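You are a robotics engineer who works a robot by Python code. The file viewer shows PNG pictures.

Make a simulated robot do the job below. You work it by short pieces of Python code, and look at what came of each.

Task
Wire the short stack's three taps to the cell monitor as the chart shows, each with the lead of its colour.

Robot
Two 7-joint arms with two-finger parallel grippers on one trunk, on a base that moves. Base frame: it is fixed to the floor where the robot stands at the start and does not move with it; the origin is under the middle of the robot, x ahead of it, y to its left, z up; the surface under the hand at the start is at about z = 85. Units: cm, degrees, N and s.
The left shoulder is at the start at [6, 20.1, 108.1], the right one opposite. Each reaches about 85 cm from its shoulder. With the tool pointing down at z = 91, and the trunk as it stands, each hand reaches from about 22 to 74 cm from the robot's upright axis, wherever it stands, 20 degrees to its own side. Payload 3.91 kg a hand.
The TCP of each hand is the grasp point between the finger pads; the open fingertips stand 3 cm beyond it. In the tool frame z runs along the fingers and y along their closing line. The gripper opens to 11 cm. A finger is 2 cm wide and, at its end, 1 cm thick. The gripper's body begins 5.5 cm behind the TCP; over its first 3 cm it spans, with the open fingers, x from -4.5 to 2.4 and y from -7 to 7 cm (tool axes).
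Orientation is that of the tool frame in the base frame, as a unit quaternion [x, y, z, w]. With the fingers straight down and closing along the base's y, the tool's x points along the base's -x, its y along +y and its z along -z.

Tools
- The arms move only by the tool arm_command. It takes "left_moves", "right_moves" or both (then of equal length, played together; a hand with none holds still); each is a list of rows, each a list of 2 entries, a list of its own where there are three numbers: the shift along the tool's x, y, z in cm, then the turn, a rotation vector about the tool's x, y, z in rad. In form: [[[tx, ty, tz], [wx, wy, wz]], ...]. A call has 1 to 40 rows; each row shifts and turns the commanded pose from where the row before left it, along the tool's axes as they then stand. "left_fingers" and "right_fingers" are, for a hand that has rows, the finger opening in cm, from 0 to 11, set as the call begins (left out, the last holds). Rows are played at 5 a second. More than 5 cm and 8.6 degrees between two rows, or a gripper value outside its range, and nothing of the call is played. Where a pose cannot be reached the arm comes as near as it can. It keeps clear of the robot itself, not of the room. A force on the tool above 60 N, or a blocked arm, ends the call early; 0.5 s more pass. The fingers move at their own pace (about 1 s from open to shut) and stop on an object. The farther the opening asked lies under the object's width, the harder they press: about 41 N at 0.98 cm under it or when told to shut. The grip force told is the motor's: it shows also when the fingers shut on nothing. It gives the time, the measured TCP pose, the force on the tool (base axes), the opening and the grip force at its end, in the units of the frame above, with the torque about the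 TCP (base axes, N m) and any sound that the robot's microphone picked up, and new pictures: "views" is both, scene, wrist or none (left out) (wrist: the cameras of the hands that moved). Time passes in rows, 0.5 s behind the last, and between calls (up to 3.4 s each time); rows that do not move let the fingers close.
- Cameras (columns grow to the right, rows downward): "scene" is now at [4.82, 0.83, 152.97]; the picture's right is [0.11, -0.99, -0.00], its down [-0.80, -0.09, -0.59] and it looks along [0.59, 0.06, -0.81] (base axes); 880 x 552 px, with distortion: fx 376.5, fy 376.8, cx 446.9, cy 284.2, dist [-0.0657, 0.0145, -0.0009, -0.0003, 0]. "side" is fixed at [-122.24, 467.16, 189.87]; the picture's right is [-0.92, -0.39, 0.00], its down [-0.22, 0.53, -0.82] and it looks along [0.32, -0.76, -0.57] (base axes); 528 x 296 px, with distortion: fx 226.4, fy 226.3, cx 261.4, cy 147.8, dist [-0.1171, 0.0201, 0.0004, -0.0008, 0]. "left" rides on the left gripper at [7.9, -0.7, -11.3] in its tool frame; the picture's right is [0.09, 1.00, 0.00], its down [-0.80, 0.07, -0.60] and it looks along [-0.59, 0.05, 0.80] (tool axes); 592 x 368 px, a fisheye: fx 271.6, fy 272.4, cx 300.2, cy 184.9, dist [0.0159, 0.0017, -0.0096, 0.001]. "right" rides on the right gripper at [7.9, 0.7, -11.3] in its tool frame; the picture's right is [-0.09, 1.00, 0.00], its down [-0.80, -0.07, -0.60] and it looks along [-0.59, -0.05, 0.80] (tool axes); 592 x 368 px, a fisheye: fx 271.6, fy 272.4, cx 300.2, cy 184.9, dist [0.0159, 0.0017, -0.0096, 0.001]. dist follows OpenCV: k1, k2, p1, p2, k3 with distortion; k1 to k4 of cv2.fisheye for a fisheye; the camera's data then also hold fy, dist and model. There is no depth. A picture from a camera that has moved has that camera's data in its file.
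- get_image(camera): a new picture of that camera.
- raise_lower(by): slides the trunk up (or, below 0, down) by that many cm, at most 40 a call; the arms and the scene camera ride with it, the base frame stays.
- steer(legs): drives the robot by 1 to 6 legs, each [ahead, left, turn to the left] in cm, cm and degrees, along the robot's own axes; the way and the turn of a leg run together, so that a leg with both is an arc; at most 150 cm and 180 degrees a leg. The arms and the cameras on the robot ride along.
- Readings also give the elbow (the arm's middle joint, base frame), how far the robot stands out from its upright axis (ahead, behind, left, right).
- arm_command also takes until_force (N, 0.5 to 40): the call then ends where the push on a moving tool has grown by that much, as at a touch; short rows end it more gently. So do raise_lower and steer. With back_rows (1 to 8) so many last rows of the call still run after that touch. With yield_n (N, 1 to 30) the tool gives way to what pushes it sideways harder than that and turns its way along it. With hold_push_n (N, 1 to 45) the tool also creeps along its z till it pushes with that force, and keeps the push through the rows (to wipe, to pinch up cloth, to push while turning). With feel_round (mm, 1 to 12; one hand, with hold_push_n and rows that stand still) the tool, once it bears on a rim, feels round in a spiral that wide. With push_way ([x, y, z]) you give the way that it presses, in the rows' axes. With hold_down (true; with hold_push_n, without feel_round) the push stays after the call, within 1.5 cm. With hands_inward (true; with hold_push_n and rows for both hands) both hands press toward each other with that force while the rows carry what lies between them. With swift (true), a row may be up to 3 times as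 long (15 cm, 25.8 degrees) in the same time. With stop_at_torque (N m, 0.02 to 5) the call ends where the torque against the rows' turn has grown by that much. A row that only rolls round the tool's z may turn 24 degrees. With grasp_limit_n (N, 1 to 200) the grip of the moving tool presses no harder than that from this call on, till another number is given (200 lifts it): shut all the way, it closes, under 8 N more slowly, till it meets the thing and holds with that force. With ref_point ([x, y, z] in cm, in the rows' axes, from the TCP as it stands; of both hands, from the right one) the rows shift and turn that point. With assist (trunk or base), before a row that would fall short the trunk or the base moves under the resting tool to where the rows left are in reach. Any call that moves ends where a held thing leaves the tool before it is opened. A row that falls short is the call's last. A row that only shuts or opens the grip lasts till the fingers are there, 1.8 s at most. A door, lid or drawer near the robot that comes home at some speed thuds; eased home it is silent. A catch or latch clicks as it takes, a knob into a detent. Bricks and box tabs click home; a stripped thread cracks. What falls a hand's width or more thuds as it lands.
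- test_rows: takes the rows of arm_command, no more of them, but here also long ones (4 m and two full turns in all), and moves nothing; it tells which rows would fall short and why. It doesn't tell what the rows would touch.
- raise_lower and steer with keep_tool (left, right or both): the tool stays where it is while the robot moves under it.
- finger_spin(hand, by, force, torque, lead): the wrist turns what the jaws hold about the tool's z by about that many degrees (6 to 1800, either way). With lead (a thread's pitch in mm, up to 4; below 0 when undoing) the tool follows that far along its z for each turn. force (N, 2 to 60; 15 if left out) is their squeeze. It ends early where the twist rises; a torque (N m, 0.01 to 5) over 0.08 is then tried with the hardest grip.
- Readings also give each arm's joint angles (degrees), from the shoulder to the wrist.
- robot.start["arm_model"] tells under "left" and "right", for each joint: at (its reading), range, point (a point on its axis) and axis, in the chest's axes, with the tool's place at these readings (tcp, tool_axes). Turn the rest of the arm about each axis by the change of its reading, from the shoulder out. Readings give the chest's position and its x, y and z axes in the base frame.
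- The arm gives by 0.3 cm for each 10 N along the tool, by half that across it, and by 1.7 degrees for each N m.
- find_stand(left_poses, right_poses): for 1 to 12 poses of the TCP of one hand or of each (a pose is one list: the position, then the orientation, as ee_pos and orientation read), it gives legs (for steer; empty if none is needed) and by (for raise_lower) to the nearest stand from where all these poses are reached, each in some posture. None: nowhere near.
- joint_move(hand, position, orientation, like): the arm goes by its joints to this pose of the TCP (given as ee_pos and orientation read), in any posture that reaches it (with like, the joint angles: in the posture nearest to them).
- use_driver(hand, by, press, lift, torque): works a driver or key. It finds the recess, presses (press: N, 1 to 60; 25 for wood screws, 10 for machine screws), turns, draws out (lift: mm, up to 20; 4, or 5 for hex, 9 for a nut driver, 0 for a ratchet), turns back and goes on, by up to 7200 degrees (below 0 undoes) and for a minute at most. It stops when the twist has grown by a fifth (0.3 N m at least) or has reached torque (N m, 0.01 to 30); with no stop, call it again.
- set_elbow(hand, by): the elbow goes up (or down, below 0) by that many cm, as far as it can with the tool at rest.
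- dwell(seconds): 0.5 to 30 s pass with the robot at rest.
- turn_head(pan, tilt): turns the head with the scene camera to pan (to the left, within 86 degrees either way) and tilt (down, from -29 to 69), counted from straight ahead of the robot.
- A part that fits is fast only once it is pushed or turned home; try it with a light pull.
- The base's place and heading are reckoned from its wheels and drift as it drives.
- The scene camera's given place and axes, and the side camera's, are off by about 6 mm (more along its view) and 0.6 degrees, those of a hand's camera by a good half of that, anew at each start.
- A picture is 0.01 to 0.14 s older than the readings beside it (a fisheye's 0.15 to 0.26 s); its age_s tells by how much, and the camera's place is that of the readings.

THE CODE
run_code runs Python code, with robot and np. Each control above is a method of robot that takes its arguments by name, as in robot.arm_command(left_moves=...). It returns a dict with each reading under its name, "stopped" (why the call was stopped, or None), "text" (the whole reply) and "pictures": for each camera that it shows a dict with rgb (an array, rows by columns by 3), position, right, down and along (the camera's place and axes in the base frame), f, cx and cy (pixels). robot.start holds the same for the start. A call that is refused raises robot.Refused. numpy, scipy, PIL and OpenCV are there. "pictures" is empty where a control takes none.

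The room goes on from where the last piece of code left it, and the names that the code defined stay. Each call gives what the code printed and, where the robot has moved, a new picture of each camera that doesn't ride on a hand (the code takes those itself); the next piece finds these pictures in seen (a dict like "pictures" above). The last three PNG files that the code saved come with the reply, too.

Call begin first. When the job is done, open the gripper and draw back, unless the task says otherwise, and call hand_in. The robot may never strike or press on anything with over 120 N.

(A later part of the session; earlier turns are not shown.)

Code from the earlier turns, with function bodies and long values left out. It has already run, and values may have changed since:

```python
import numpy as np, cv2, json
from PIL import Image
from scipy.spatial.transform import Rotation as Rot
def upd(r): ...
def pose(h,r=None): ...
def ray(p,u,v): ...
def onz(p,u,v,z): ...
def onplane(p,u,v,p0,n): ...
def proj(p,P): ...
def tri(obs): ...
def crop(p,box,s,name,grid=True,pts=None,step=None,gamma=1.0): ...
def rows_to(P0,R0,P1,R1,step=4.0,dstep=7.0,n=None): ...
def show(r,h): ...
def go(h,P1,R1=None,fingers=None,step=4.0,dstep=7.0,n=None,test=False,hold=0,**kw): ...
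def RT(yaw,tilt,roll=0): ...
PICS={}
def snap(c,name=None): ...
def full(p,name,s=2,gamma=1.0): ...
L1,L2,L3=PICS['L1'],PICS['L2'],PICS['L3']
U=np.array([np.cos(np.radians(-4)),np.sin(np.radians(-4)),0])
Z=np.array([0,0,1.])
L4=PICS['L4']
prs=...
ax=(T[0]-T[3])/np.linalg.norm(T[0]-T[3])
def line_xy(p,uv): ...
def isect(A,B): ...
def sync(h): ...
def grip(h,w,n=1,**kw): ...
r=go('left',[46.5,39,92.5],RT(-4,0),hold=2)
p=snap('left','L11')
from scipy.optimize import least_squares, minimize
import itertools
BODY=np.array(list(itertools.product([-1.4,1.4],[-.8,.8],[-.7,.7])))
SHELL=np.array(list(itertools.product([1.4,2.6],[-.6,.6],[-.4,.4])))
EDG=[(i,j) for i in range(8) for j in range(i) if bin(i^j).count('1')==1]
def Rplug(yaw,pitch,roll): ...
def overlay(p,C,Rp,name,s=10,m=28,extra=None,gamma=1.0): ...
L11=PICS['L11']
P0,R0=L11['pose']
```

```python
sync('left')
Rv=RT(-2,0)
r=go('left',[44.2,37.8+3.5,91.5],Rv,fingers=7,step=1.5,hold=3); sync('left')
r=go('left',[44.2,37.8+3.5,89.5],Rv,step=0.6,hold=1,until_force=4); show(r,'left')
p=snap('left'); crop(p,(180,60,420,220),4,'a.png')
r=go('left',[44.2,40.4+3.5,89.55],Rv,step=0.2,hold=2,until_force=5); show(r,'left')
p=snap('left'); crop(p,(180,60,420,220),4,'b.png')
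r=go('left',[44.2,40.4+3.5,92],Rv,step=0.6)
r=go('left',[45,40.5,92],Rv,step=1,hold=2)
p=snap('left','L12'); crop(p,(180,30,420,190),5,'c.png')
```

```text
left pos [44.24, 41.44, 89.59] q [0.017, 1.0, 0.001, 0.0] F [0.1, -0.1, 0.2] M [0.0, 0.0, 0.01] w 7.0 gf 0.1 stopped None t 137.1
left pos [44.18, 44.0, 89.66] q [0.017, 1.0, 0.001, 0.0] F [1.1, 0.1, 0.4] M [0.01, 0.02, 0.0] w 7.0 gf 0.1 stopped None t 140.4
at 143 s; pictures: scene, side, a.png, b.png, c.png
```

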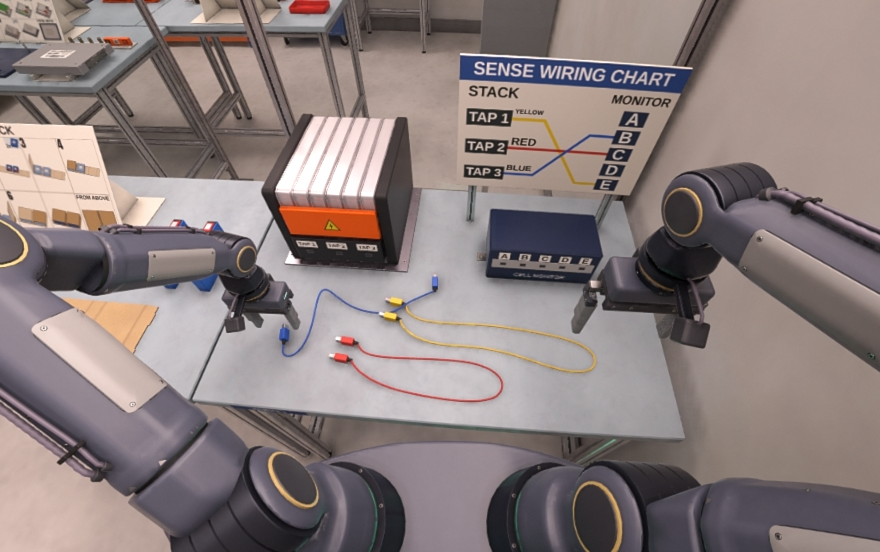

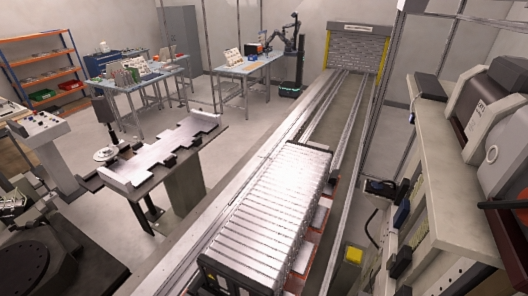

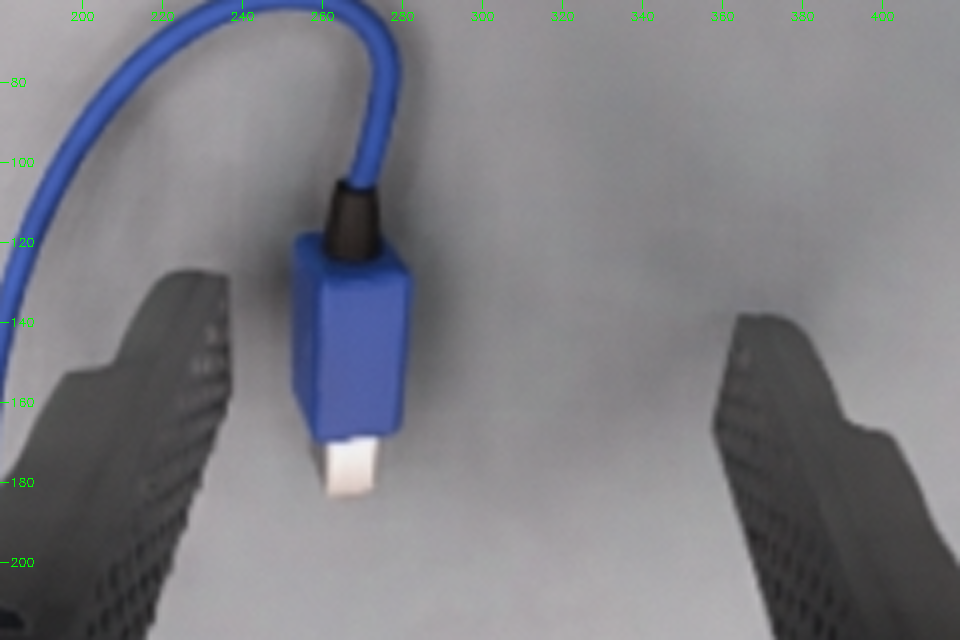

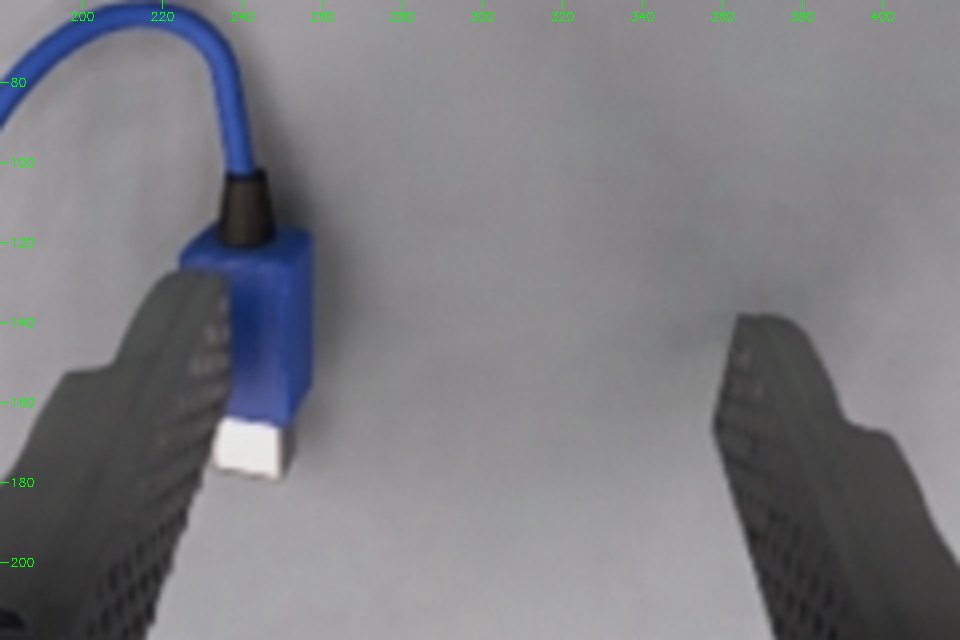

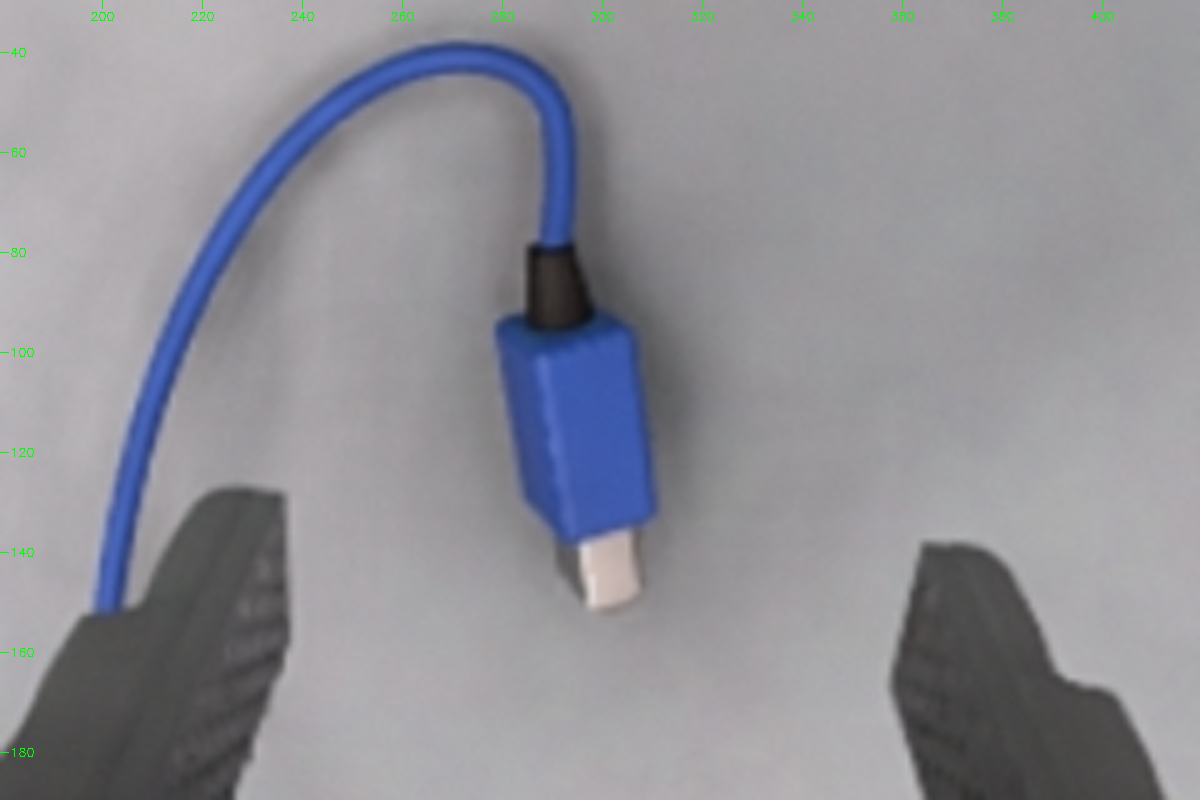

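```python
def mount(p):
    P0,R0=p['pose']; Rc=np.stack([p['right'],p['down'],p['along']],1)
    return R0.T@(np.array(p['position'])-P0), R0.T@Rc
MNT={'left':mount(PICS['L11']),'right':mount(PICS['R1'])}
print(MNT)
def handpts(P,R,w=11):
    pts=[(x,y*(w/2+1),3) for x in(-1,1) for y in(-1,1)]+[(x,y*7,z) for x in(-4.5,2.4) for y in(-1,1) for z in(-5.5,-13)]+[(x,y,z) for x in(6,11) for y in(-3,3) for z in(-9.5,-15)]+[(x,y,-22) for x in(-4.5,4.5) for y in(-4.5,4.5)]
    return P+np.array(pts)@R.T
def lookpose(h,T,R,dist,uv):
    t,Rc=MNT[h]; th=np.array([(uv[0]-300)/272,(uv[1]-185)/272]); a=np.linalg.norm(th)
    d=np.r_[th/a*np.sin(a),np.cos(a)]
    C=np.array(T)-dist*(R@Rc@d); return C-R@t
TL=[62,30,93]
viewsL=[(RT(-4,45),24,(300,130)),(RT(-30,45),24,(300,110)),(RT(22,45),25,(300,110)),(RT(-4,40,25),26,(300,100)),(RT(-4,40,-25),26,(300,100)),(RT(-4,60),27,(300,60)),(RT(-4,25),26,(300,170)),(RT(-25,50),27,(410,90)),(RT(15,50),27,(190,90))]
for R,d,uv in viewsL:
    P=lookpose('left',TL,R,d,uv); hp=handpts(P,R); print(P,'minz',hp[:,2].min().round(1),'maxx',hp[:,0].max().round(1),'maxy',hp[:,1].max().round(1))
```

```text
{'left': (array([  7.93,  -0.73, -11.26]), array([[ 0.09, -0.8 , -0.59],
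       [ 1.  ,  0.07,  0.05],
       [ 0.  , -0.59,  0.8 ]])), 'right': (array([  7.7 ,   0.78, -11.08]), array([[-0.09, -0.8 , -0.59],
       [ 1.  , -0.07, -0.05],
       [ 0.  , -0.6 ,  0.8 ]]))}
[53.07 30.48 98.95] minz 96.1 maxx 56.3 maxy 38.2
[ 54.84  34.14 100.58] minz 97.8 maxx 60.5 maxy 47.4
[ 53.5   26.53 100.99] minz 98.2 maxx 58.6 maxy 33.6
[ 53.22  30.76 103.1 ] minz 98.5 maxx 58.3 maxy 39.2
[ 53.19  30.51 103.09] minz 98.4 maxx 57.5 maxy 39.3
[ 50.39  31.15 103.45] minz 98.7 maxx 53.9 maxy 39.0
[51.87 30.2  99.85] minz 96.7 maxx 54.5 maxy 37.7
[ 50.16  24.27 102.99] minz 100.3 maxx 55.6 maxy 36.7
[ 50.12  37.72 101.57] minz 98.9 maxx 54.6 maxy 44.8
at 143 s; pictures: none, as the robot has not moved
```

```python
r=robot.get_image(camera='left'); print(r.keys())
def snap(c,name=None,settle=False):
    if settle: upd(robot.dwell(seconds=0.5))
    r=robot.get_image(camera=c); upd(r); p=r['pictures'][c]
    if c in('left','right'): p['pose']=pose(c); p['hand']=c
    if name: PICS[name]=p
    return p
viewsL[1]=(RT(-30,45),27,(300,110)); viewsL[2]=(RT(22,45),26,(300,110))
sync('left')
go('left',[46,36,100],RT(-4,20),fingers=11)
CAL={'left':[],'right':[]}
for R,d,uv in viewsL:
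    P=lookpose('left',TL,R,d,uv)
    r=go('left',P,R,step=3,hold=2)
    p=snap('left',settle=True); CAL['left'].append(p); print(r['stopped'],p['pose'][0]-P,mount(p)[0])
def sheet(ps,name,box=(60,0,540,240),cols=3,s=1):
    ims=[cv2.resize(p['rgb'][box[1]:box[3],box[0]:box[2]],None,fx=s,fy=s,interpolation=cv2.INTER_CUBIC) for p in ps]
    while len(ims)%cols: ims.append(ims[0]*0)
    Image.fromarray(np.vstack([np.hstack(ims[i:i+cols]) for i in range(0,len(ims),cols)])).save(name)
sheet(CAL['left'],'a.png')
```

```text
dict_keys(['stopped', 'text', 'taken', 'pictures'])
None [-0.06 -0.03  0.14] [  7.85  -0.86 -11.35]
None [-0.04  0.01  0.26] [  8.06  -0.8  -11.38]
None [-0.16 -0.1  -0.07] [  7.92  -0.78 -11.39]
None [-0.1  -0.12 -0.01] [  7.83  -0.61 -11.54]
None [-0.06  0.01  0.12] [  8.    -0.72 -11.31]
None [-0.16 -0.12  0.02] [  7.98  -0.83 -11.43]
None [-0.27 -0.07 -0.04] [  7.85  -0.69 -11.42]
None [-0.09 -0.03  0.08] [  8.    -0.71 -11.32]
None [-0.08 -0.11  0.12] [  7.86  -0.73 -11.3 ]
at 164 s; pictures: scene, side, a.png
```

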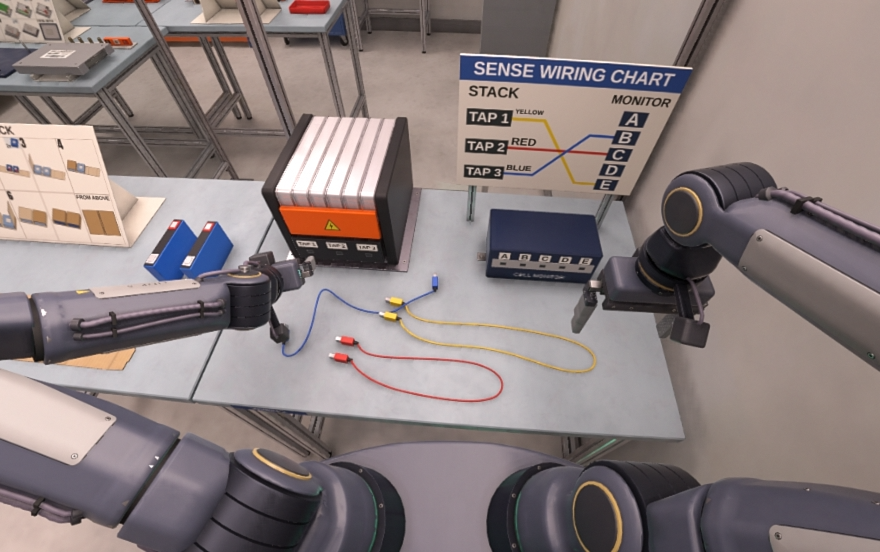

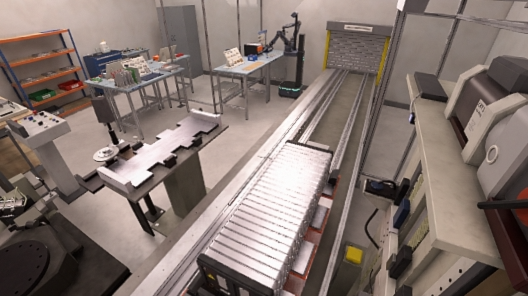

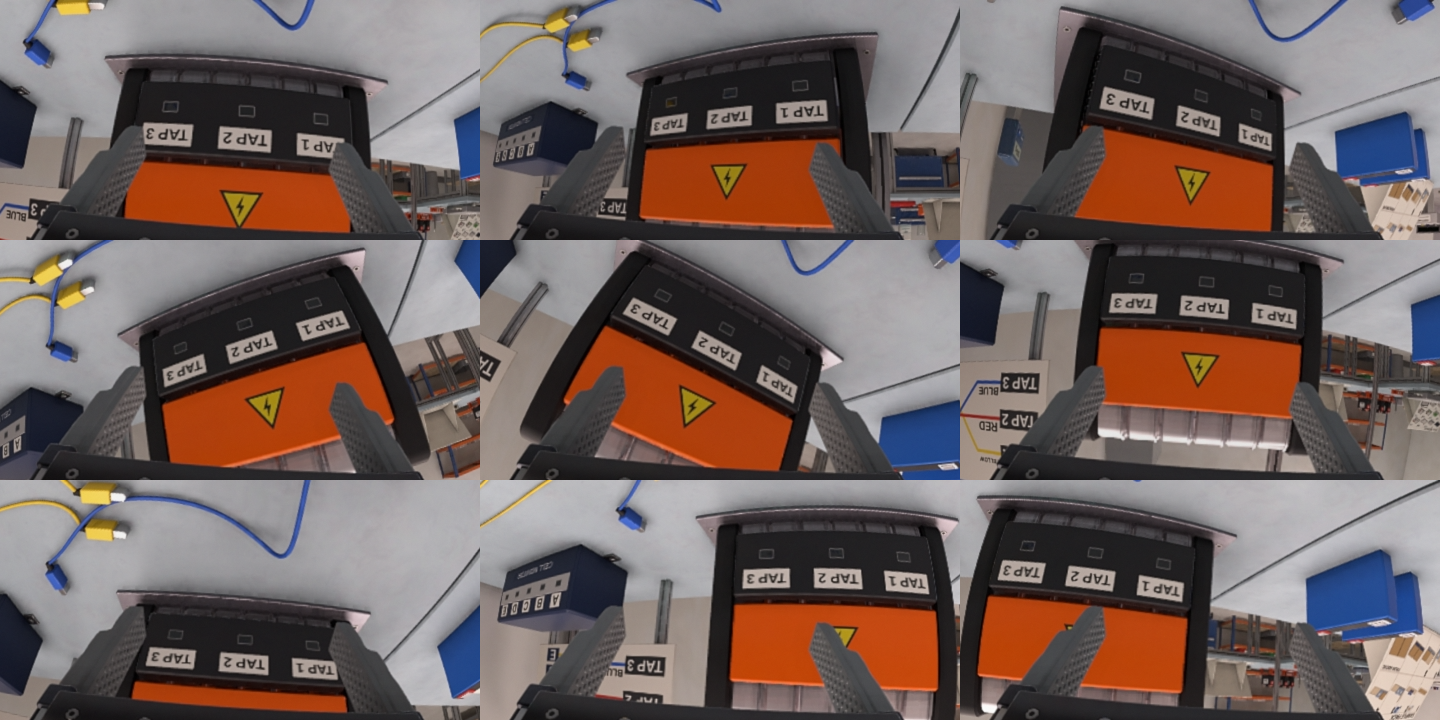

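```python
def rectify(p,c,n,W=24,H=16,res=0.04):
    v=np.cross(Z,n)
    a=np.arange(-W/2,W/2,res); b=np.arange(-H/2,H/2,res)
    A,B=np.meshgrid(a,b)
    P=np.array(c)-A.reshape(-1,1)*v-B.reshape(-1,1)*Z
    uv=proj(p,P).reshape(len(b),len(a),2).astype(np.float32)
    im=cv2.remap(p['rgb'],uv[...,0],uv[...,1],cv2.INTER_CUBIC)
    back=lambda i,j: np.array(c)-(-W/2+i*res)*v-(-H/2+j*res)*Z
    return im,back
cS=np.array([62.1,30.1,94.0])
rec=[rectify(p,cS,U) for p in CAL['left']]
Image.fromarray(np.vstack([np.hstack([cv2.resize(rec[i*3+j][0],None,fx=.8,fy=.8) for j in range(3)]) for i in range(3)])).save('a.png')
go('left',[44,36,104],RT(-4,20))
TR=[60.3,-16.5,92]
viewsR=[(RT(-4,45),24,(300,130)),(RT(-28,45),26,(300,110)),(RT(22,45),27,(300,110)),(RT(-4,40,25),26,(300,100)),(RT(-4,40,-25),26,(300,100)),(RT(-4,60),27,(300,60)),(RT(-4,25),26,(300,170)),(RT(-20,50),27,(410,90)),(RT(15,50),27,(190,90))]
for R,d,uv in viewsR:
    P=lookpose('right',TR,R,d,uv); hp=handpts(P,R); print(P,'minz',hp[:,2].min().round(1),'maxx',hp[:,0].max().round(1),'miny',hp[:,1].min().round(1))
```

```text
[ 51.09 -15.69  97.83] minz 95.0 maxx 54.4 miny -22.6
[ 51.15 -11.54 100.28] minz 97.5 maxx 56.7 miny -18.6
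[ 49.76 -20.63 100.69] minz 97.9 maxx 54.8 miny -31.8
[ 51.22 -15.6  102.02] minz 97.4 maxx 56.3 miny -23.6
[ 51.18 -16.11 102.02] minz 97.4 maxx 55.5 miny -23.2
[ 48.35 -15.96 102.25] minz 97.5 maxx 51.9 miny -22.8
[ 49.92 -15.24  98.83] minz 95.7 maxx 52.5 miny -22.3
[ 47.48 -23.02 100.45] minz 97.8 maxx 52.5 miny -30.1
[ 49.35  -8.85 101.83] minz 99.1 maxx 53.9 miny -18.6
at 166 s; pictures: scene, side, a.png
```

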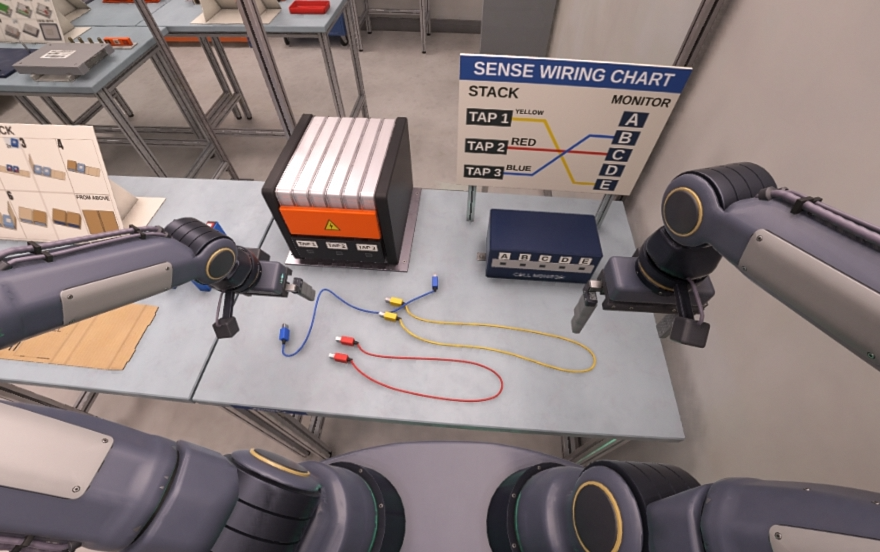

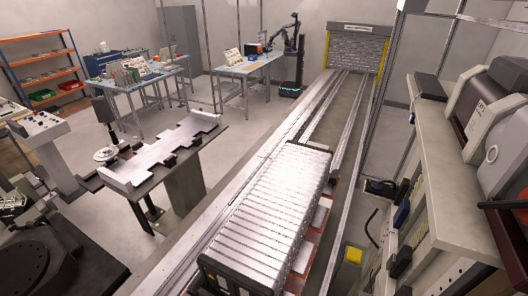

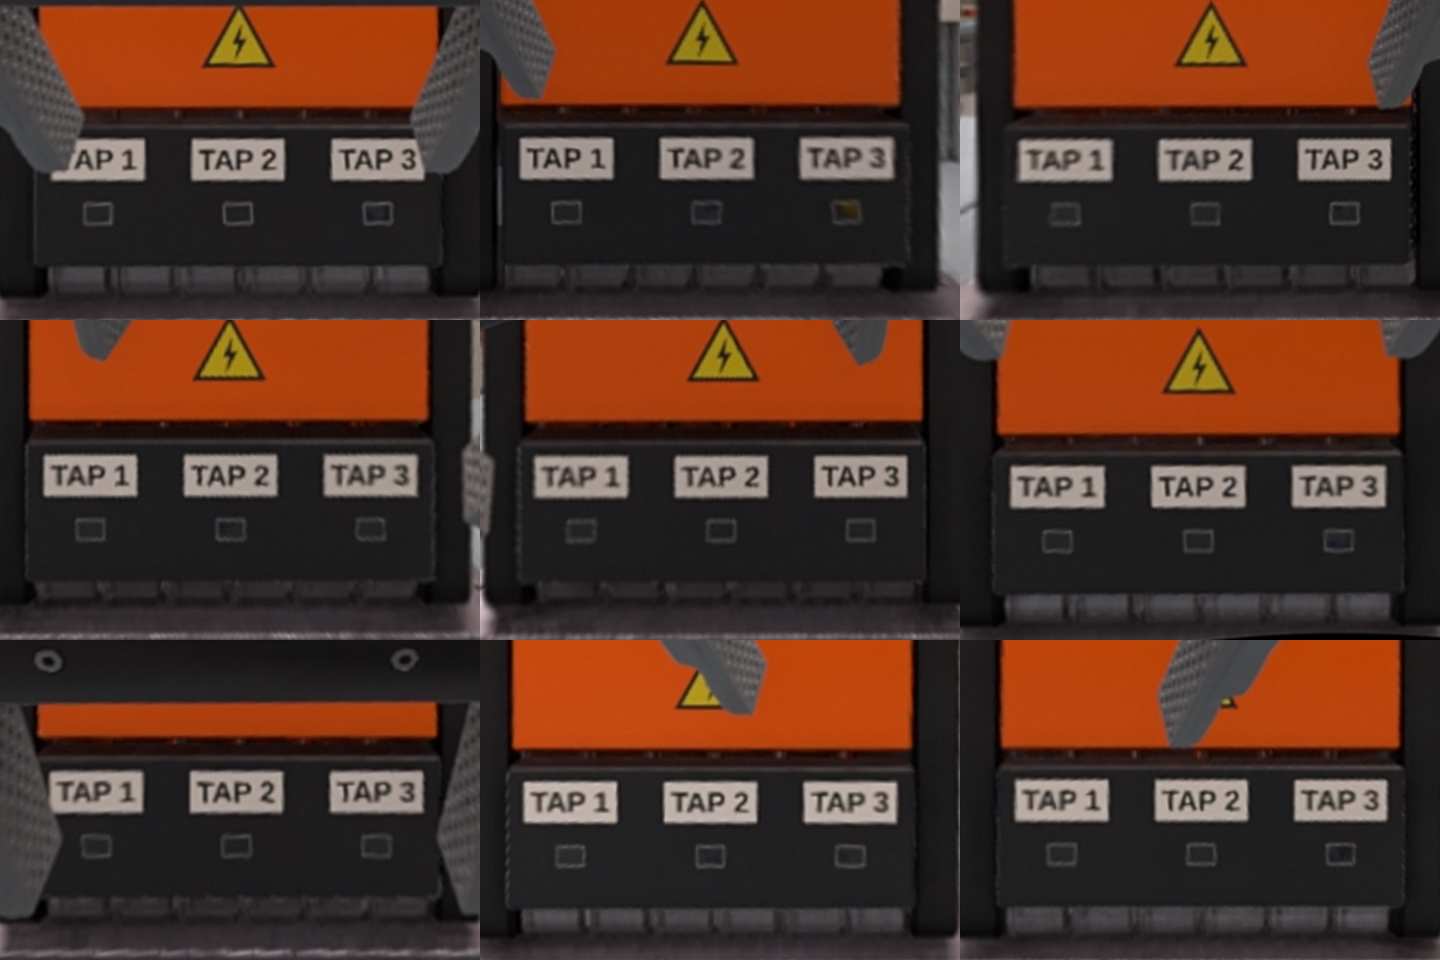

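```python
sync('right')
go('right',[44,-17,106],RT(-4,25))
for R,d,uv in viewsR:
    P=lookpose('right',TR,R,d,uv)
    r=go('right',P,R,step=3,hold=2)
    p=snap('right',settle=True); CAL['right'].append(p); print(r['stopped'],p['pose'][0]-P,mount(p)[0],r['right_elbow'])
go('right',[44,-17,104],RT(-4,20))
cM=np.array([60.3,-16.5,92.0])
recR=[rectify(p,cM,U,W=28,H=14) for p in CAL['right']]
Image.fromarray(np.vstack([np.hstack([cv2.resize(recR[i*3+j][0],None,fx=.7,fy=.7) for j in range(3)]) for i in range(3)])).save('a.png')
Image.fromarray(cv2.resize(rec[5][0],None,fx=2,fy=2)).save('b.png')
Image.fromarray(cv2.resize(recR[5][0],None,fx=2,fy=2)).save('c.png')
```

```text
None [-0.08  0.01 -0.12] [  7.82   0.7  -11.19] [27.74, -27.83, 139.16]
None [-0.05  0.08 -0.13] [  7.85   0.76 -11.18] [30.12, -21.54, 140.03]
None [-0.1  -0.07 -0.05] [  7.83   0.82 -11.08] [18.13, -37.14, 138.1]
None [-0.25  0.15 -0.18] [  7.75   0.75 -11.13] [23.79, -33.14, 138.39]
None [ 0.   -0.01  0.  ] [  7.89   0.66 -11.1 ] [23.24, -31.24, 140.42]
None [-0.16  0.02 -0.13] [  7.8    0.74 -11.11] [25.91, -36.51, 134.26]
None [0.05 0.07 0.03] [  8.06   0.7  -11.15] [25.54, -32.24, 137.94]
None [ 0.05  0.07 -0.13] [  7.81   0.68 -11.24] [23.47, -34.61, 138.19]
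None [ 0.1   0.02 -0.25] [  8.09   0.64 -11.32] [26.05, -33.03, 137.36]
at 189 s; pictures: scene, side, a.png, b.png, c.png
```

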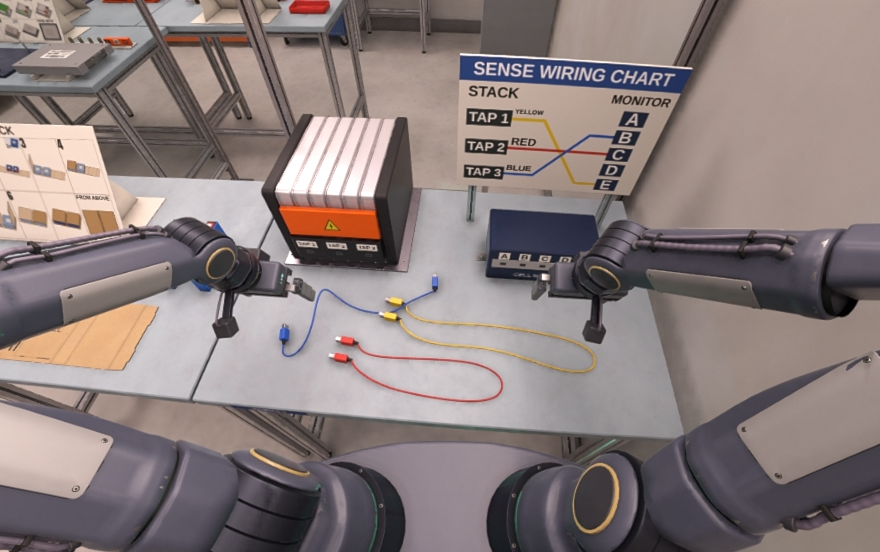

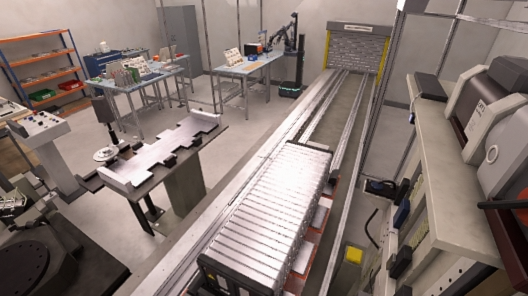

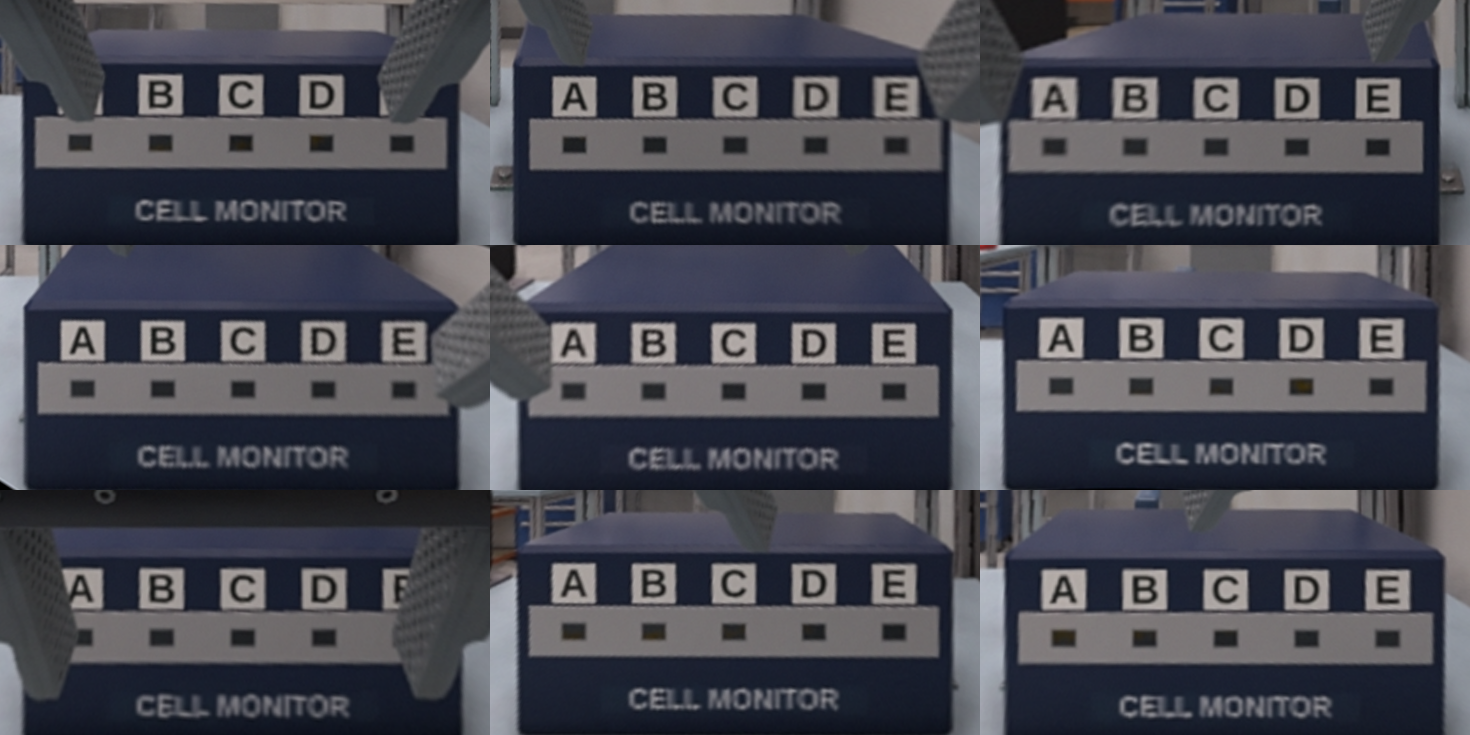

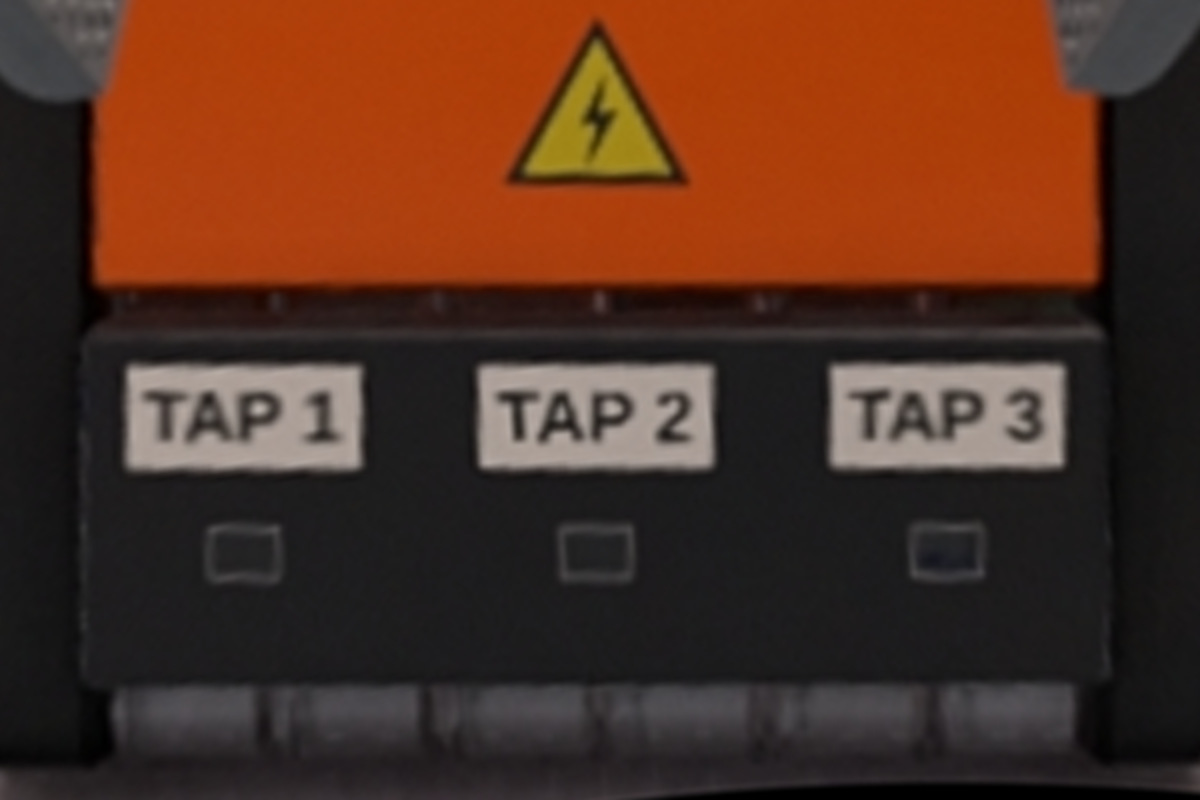

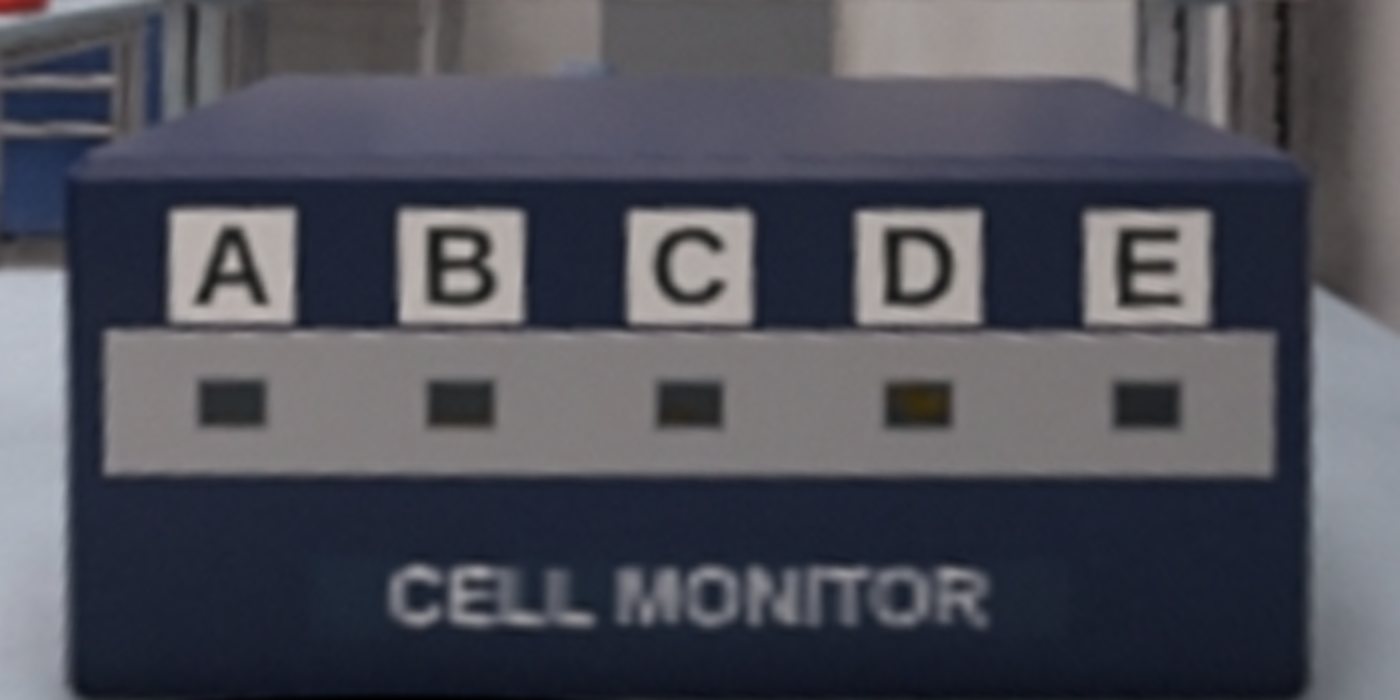

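```python
def gray(im): return cv2.cvtColor(im,cv2.COLOR_RGB2GRAY).astype(np.float32)
def match(ref,im,c,hs,sr=22):
    cx,cy=c; x0,y0=int(round(cx)),int(round(cy))
    T=gray(ref)[y0-hs[1]:y0+hs[1]+1,x0-hs[0]:x0+hs[0]+1]
    xa,ya=max(0,x0-hs[0]-sr),max(0,y0-hs[1]-sr)
    Sx=gray(im)[ya:y0+hs[1]+sr+1,xa:x0+hs[0]+sr+1]
    M=cv2.matchTemplate(Sx,T,cv2.TM_CCOEFF_NORMED); _,mx,_,loc=cv2.minMaxLoc(M)
    return (xa+loc[0]+hs[0]+cx-x0, ya+loc[1]+hs[1]+cy-y0), mx
featL={'T1':((122.2,276.5),(28,24)),'T2':((298,276.2),(28,24)),'T3':((473.5,275.7),(28,24)),'l1':((122,208.5),(66,32)),'l2':((298,208),(66,32)),'l3':((473.5,208),(66,32)),'tri':((298.5,60),(50,40))}
featR={n:((x,202),(28,22)) for n,x in zip('ABCDE',[116,230,344.6,459,573.5])}
featR.update({'l'+n:((x,133),(36,32)) for n,x in zip('ABCDE',[116,230,344.6,459,573.5])})
featR['txt']=((344,298),(160,24))
def gather(ps,rc,feat):
    obs=[]
    for k,p in enumerate(ps):
        for n,(c,hs) in feat.items():
            q,m=match(rc[5][0],rc[k][0],c,hs)
            if m>(0.8 if n[0]=='T' else 0.9): obs.append((k,n,proj(p,rc[k][1](*q))[0]))
    return obs
NOM={'left':np.array([7.9,-0.7,-11.3]),'right':np.array([7.9,0.7,-11.3])}
RCN={h:Rot.from_matrix(np.array([mount(p)[1] for p in CAL[h]])).mean().as_matrix() for h in CAL}
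for h in CAL: NOM[h]=np.mean([mount(p)[0] for p in CAL[h]],0)*0.3+0.7*NOM[h]
def toolpose(p):
    h=p['hand']; P0,R0=p['pose']; Rc=np.stack([p['right'],p['down'],p['along']],1)
    R1=Rot.from_matrix(Rc@RCN[h].T).as_matrix(); P1=np.array(p['position'])-R1@NOM[h]
    return (P0+P1)/2, Rot.from_matrix(np.array([R0,R1])).mean().as_matrix()
def camat(p,P,R,d,h):
    Rc=R@RCN[h]@Rot.from_rotvec(np.radians(d[3:6])).as_matrix()
    q=dict(p); q.update(position=P+R@(NOM[h]+d[:3]),right=Rc[:,0],down=Rc[:,1],along=Rc[:,2]); return q
DEL={};PTS={}
def bundle(h,ps,obs,feat,rc,extra=None):
    names=list(feat); X0=np.array([rc[5][1](*feat[n][0]) for n in names]); tp=[toolpose(p) for p in ps]; N=len(ps)
    def res(x):
        d=x[:6]; X=x[6:6+3*len(names)].reshape(-1,3); e=x[6+3*len(names):].reshape(N,6); out=[]
        cams=[camat(p,tp[k][0]+e[k,:3],tp[k][1]@Rot.from_rotvec(np.radians(e[k,3:])).as_matrix(),d,h) for k,p in enumerate(ps)]
        for k,n,uv in obs: out+=list((proj(cams[k],X[names.index(n)])[0]-uv)/0.4)
        out+=list(e[:,:3].ravel()/0.07)+list(e[:,3:].ravel()/0.15)+list(d[:3]/0.4)+list(d[3:]/0.4)
        if extra: out+=list(extra(d))
        return np.array(out)
    s=least_squares(res,np.r_[np.zeros(6),X0.ravel(),np.zeros(6*N)],loss='soft_l1')
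    sd=np.sqrt(np.diag(np.linalg.inv(s.jac.T@s.jac)))
    print(h,'d',s.x[:6],'sd',sd[:6],'rms px',0.4*np.sqrt(np.mean(s.fun[:2*len(obs)]**2)),len(obs))
    print('pose err',np.abs(s.x[6+3*len(names):].reshape(N,6)).max(0))
    X=s.x[6:6+3*len(names)].reshape(-1,3)
    for i,n in enumerate(names): print(n,X[i],sd[6+3*i:9+3*i]); PTS[n]=X[i]
    DEL[h]=s.x[:6]
obsL=gather(CAL['left'],rec,featL); obsR=gather(CAL['right'],recR,featR)
bundle('left',CAL['left'],obsL,featL,rec); bundle('right',CAL['right'],obsR,featR,recR)
def toolcam(p,h): return camat(p,np.zeros(3),np.eye(3),DEL[h],h)
for h,p in [('left',CAL['left'][0]),('right',CAL['right'][0])]:
    print(h,proj(toolcam(p,h),[(1,5.5,3),(1,-5.5,3),(1,1.6,3),(1,-1.6,3)]))
crop(CAL['left'][5],(180,115,420,175),6,'a.png',gamma=0.7);crop(CAL['right'][6],(180,115,420,175),6,'b.png',gamma=0.7)
```

```text
left d [-0.57  0.05  0.67 -0.01 -0.09  0.02] sd [0.14 0.13 0.16 0.23 0.26 0.22] rms px 0.10647624054345886 59
pose err [0.04 0.07 0.05 0.06 0.06 0.05]
T1 [63.59 37.24 91.18] [0.15 0.12 0.19]
T2 [63.07 30.24 91.19] [0.14 0.11 0.19]
T3 [62.51 23.25 91.24] [0.15 0.12 0.19]
l1 [63.6  37.26 93.9 ] [0.15 0.11 0.18]
l2 [63.04 30.24 93.93] [0.14 0.11 0.18]
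l3 [62.51 23.25 93.94] [0.14 0.12 0.18]
tri [63.63 30.19 99.78] [0.14 0.11 0.17]
right d [-0.16 -0.14 -0.09  0.04  0.09 -0.21] sd [0.14 0.13 0.17 0.21 0.25 0.24] rms px 0.08073698665232687 93
pose err [0.09 0.07 0.05 0.06 0.03 0.04]
A [60.46 -7.45 91.11] [0.14 0.13 0.18]
B [ 60.16 -11.93  91.12] [0.13 0.11 0.17]
C [ 59.87 -16.43  91.13] [0.13 0.11 0.17]
D [ 59.55 -20.94  91.15] [0.13 0.11 0.17]
E [ 59.22 -25.44  91.17] [0.14 0.13 0.17]
lA [60.45 -7.45 93.84] [0.14 0.13 0.17]
lB [ 60.16 -11.91  93.84] [0.13 0.12 0.16]
lC [ 59.83 -16.42  93.87] [0.12 0.11 0.16]
lD [ 59.55 -20.92  93.88] [0.13 0.11 0.16]
lE [ 59.24 -25.43  93.89] [0.14 0.13 0.16]
txt [ 59.87 -16.44  87.34] [0.13 0.11 0.19]
left [[396.55 139.95]
 [205.42 124.75]
 [331.27 132.81]
 [273.6  128.19]]
right [[392.76 126.75]
 [210.53 140.34]
 [327.94 129.83]
 [273.15 133.95]]
at 189 s; pictures: a.png, b.png
```

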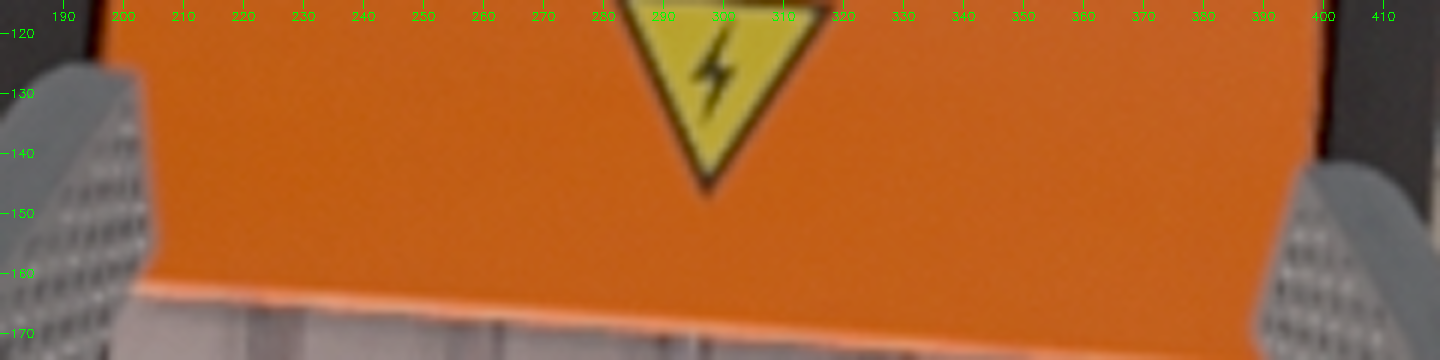

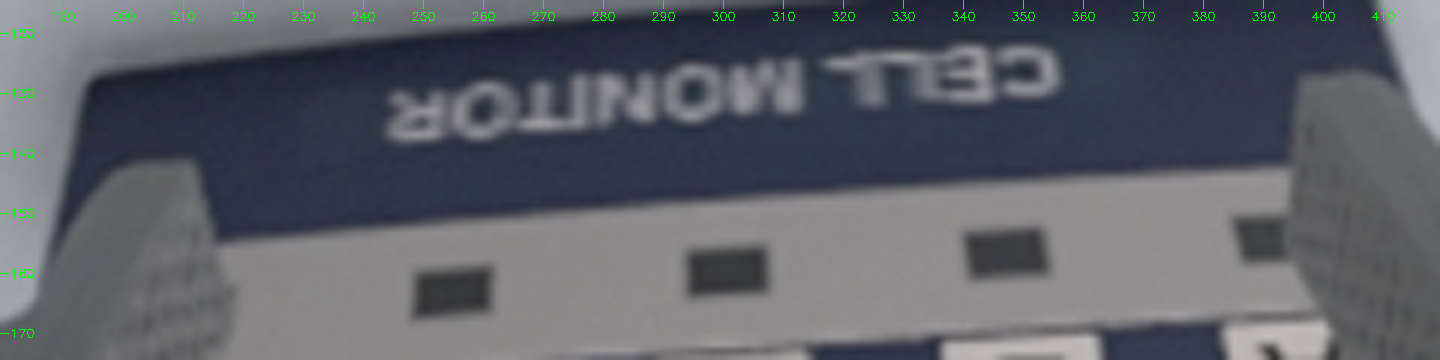

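```python
TIPS={'left':np.array([(396.5,142.5),(202.5,127)]),'right':np.array([(396,127),(211.7,141.3)])}
for h,ob,ft,rc in [('left',obsL,featL,rec),('right',obsR,featR,recR)]:
    def extra(d,h=h):
        q=proj(camat(CAL[h][0],np.zeros(3),np.eye(3),d,h),[(0.93,5.6,3),(0.93,-5.6,3)])-TIPS[h]
        return [q[:,0].mean()/0.4,q[:,1].mean()/1.0,(q[0,1]-q[1,1])/1.0]
    bundle(h,CAL[h],ob,ft,rc,extra)
def fix(p,h=None):
    if h: p['hand']=h
    P,R=toolpose(p); q=camat(p,P,R,DEL[p['hand']],p['hand']); q['tool']=(P,R); return q
def hs(h,name=None):
    p=fix(snap(h,settle=True))
    if name: PICS[name]=p
    return p
l1,l4=fix(L1,'left'),fix(L4,'left')
T=[]
for a,b in prs:
    X,e=tri([(l4,*a),(l1,*b)]); T.append(X); print(X,np.round(e,2))
print('bodybottom',onplane(l4,335,87,T[0],ax),'shellbottom',onplane(l4,344.5,80.5,T[7],ax))
sync('left')
go('left',[46,42,96],RT(0,0),fingers=5)
go('left',[46,42,92],RT(0,-10),hold=1)
p=hs('left','H1'); crop(p,(220,50,360,180),8,'a.png')
```

```text
left d [-0.52  0.13  0.72 -0.02 -0.1  -0.03] sd [0.09 0.08 0.12 0.22 0.25 0.18] rms px 0.10779721431136698 59
pose err [0.06 0.08 0.06 0.07 0.07 0.05]
T1 [63.6  37.3  91.11] [0.15 0.08 0.12]
T2 [63.08 30.31 91.12] [0.14 0.06 0.11]
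T3 [62.53 23.31 91.16] [0.14 0.08 0.12]
l1 [63.6  37.32 93.83] [0.15 0.07 0.1 ]
l2 [63.05 30.3  93.85] [0.14 0.05 0.1 ]
l3 [62.52 23.32 93.87] [0.14 0.07 0.1 ]
tri [63.64 30.26 99.71] [0.14 0.06 0.08]
right d [-0.17 -0.27 -0.1   0.05  0.06 -0.1 ] sd [0.1  0.08 0.15 0.21 0.24 0.19] rms px 0.08047246785732781 93
pose err [0.13 0.08 0.05 0.04 0.04 0.05]
A [60.46 -7.57 91.14] [0.14 0.09 0.11]
B [ 60.15 -12.05  91.15] [0.13 0.06 0.1 ]
C [ 59.85 -16.55  91.16] [0.12 0.06 0.1 ]
D [ 59.52 -21.05  91.17] [0.12 0.07 0.1 ]
E [ 59.18 -25.55  91.18] [0.14 0.09 0.11]
lA [60.45 -7.57 93.87] [0.14 0.08 0.1 ]
lB [ 60.15 -12.04  93.87] [0.13 0.06 0.09]
lC [ 59.81 -16.54  93.89] [0.12 0.05 0.09]
lD [ 59.52 -21.04  93.89] [0.12 0.07 0.09]
lE [ 59.19 -25.54  93.9 ] [0.13 0.09 0.1 ]
txt [ 59.85 -16.55  87.36] [0.13 0.06 0.13]
[42.68 27.64 86.56] [0.04 0.04]
[43.98 27.45 86.54] [0.04 0.04]
[43.51 24.78 86.61] [0.04 0.04]
[42.25 25.02 86.59] [0.02 0.02]
[42.98 27.66 86.44] [0.05 0.05]
[43.74 27.52 86.43] [0.01 0.01]
[43.9  28.65 86.44] [0.02 0.02]
[43.17 28.78 86.44] [0.04 0.04]
bodybottom [42.73 27.6  85.05] shellbottom [43.14 28.76 85.34]
at 192 s; pictures: scene, side, a.png
```

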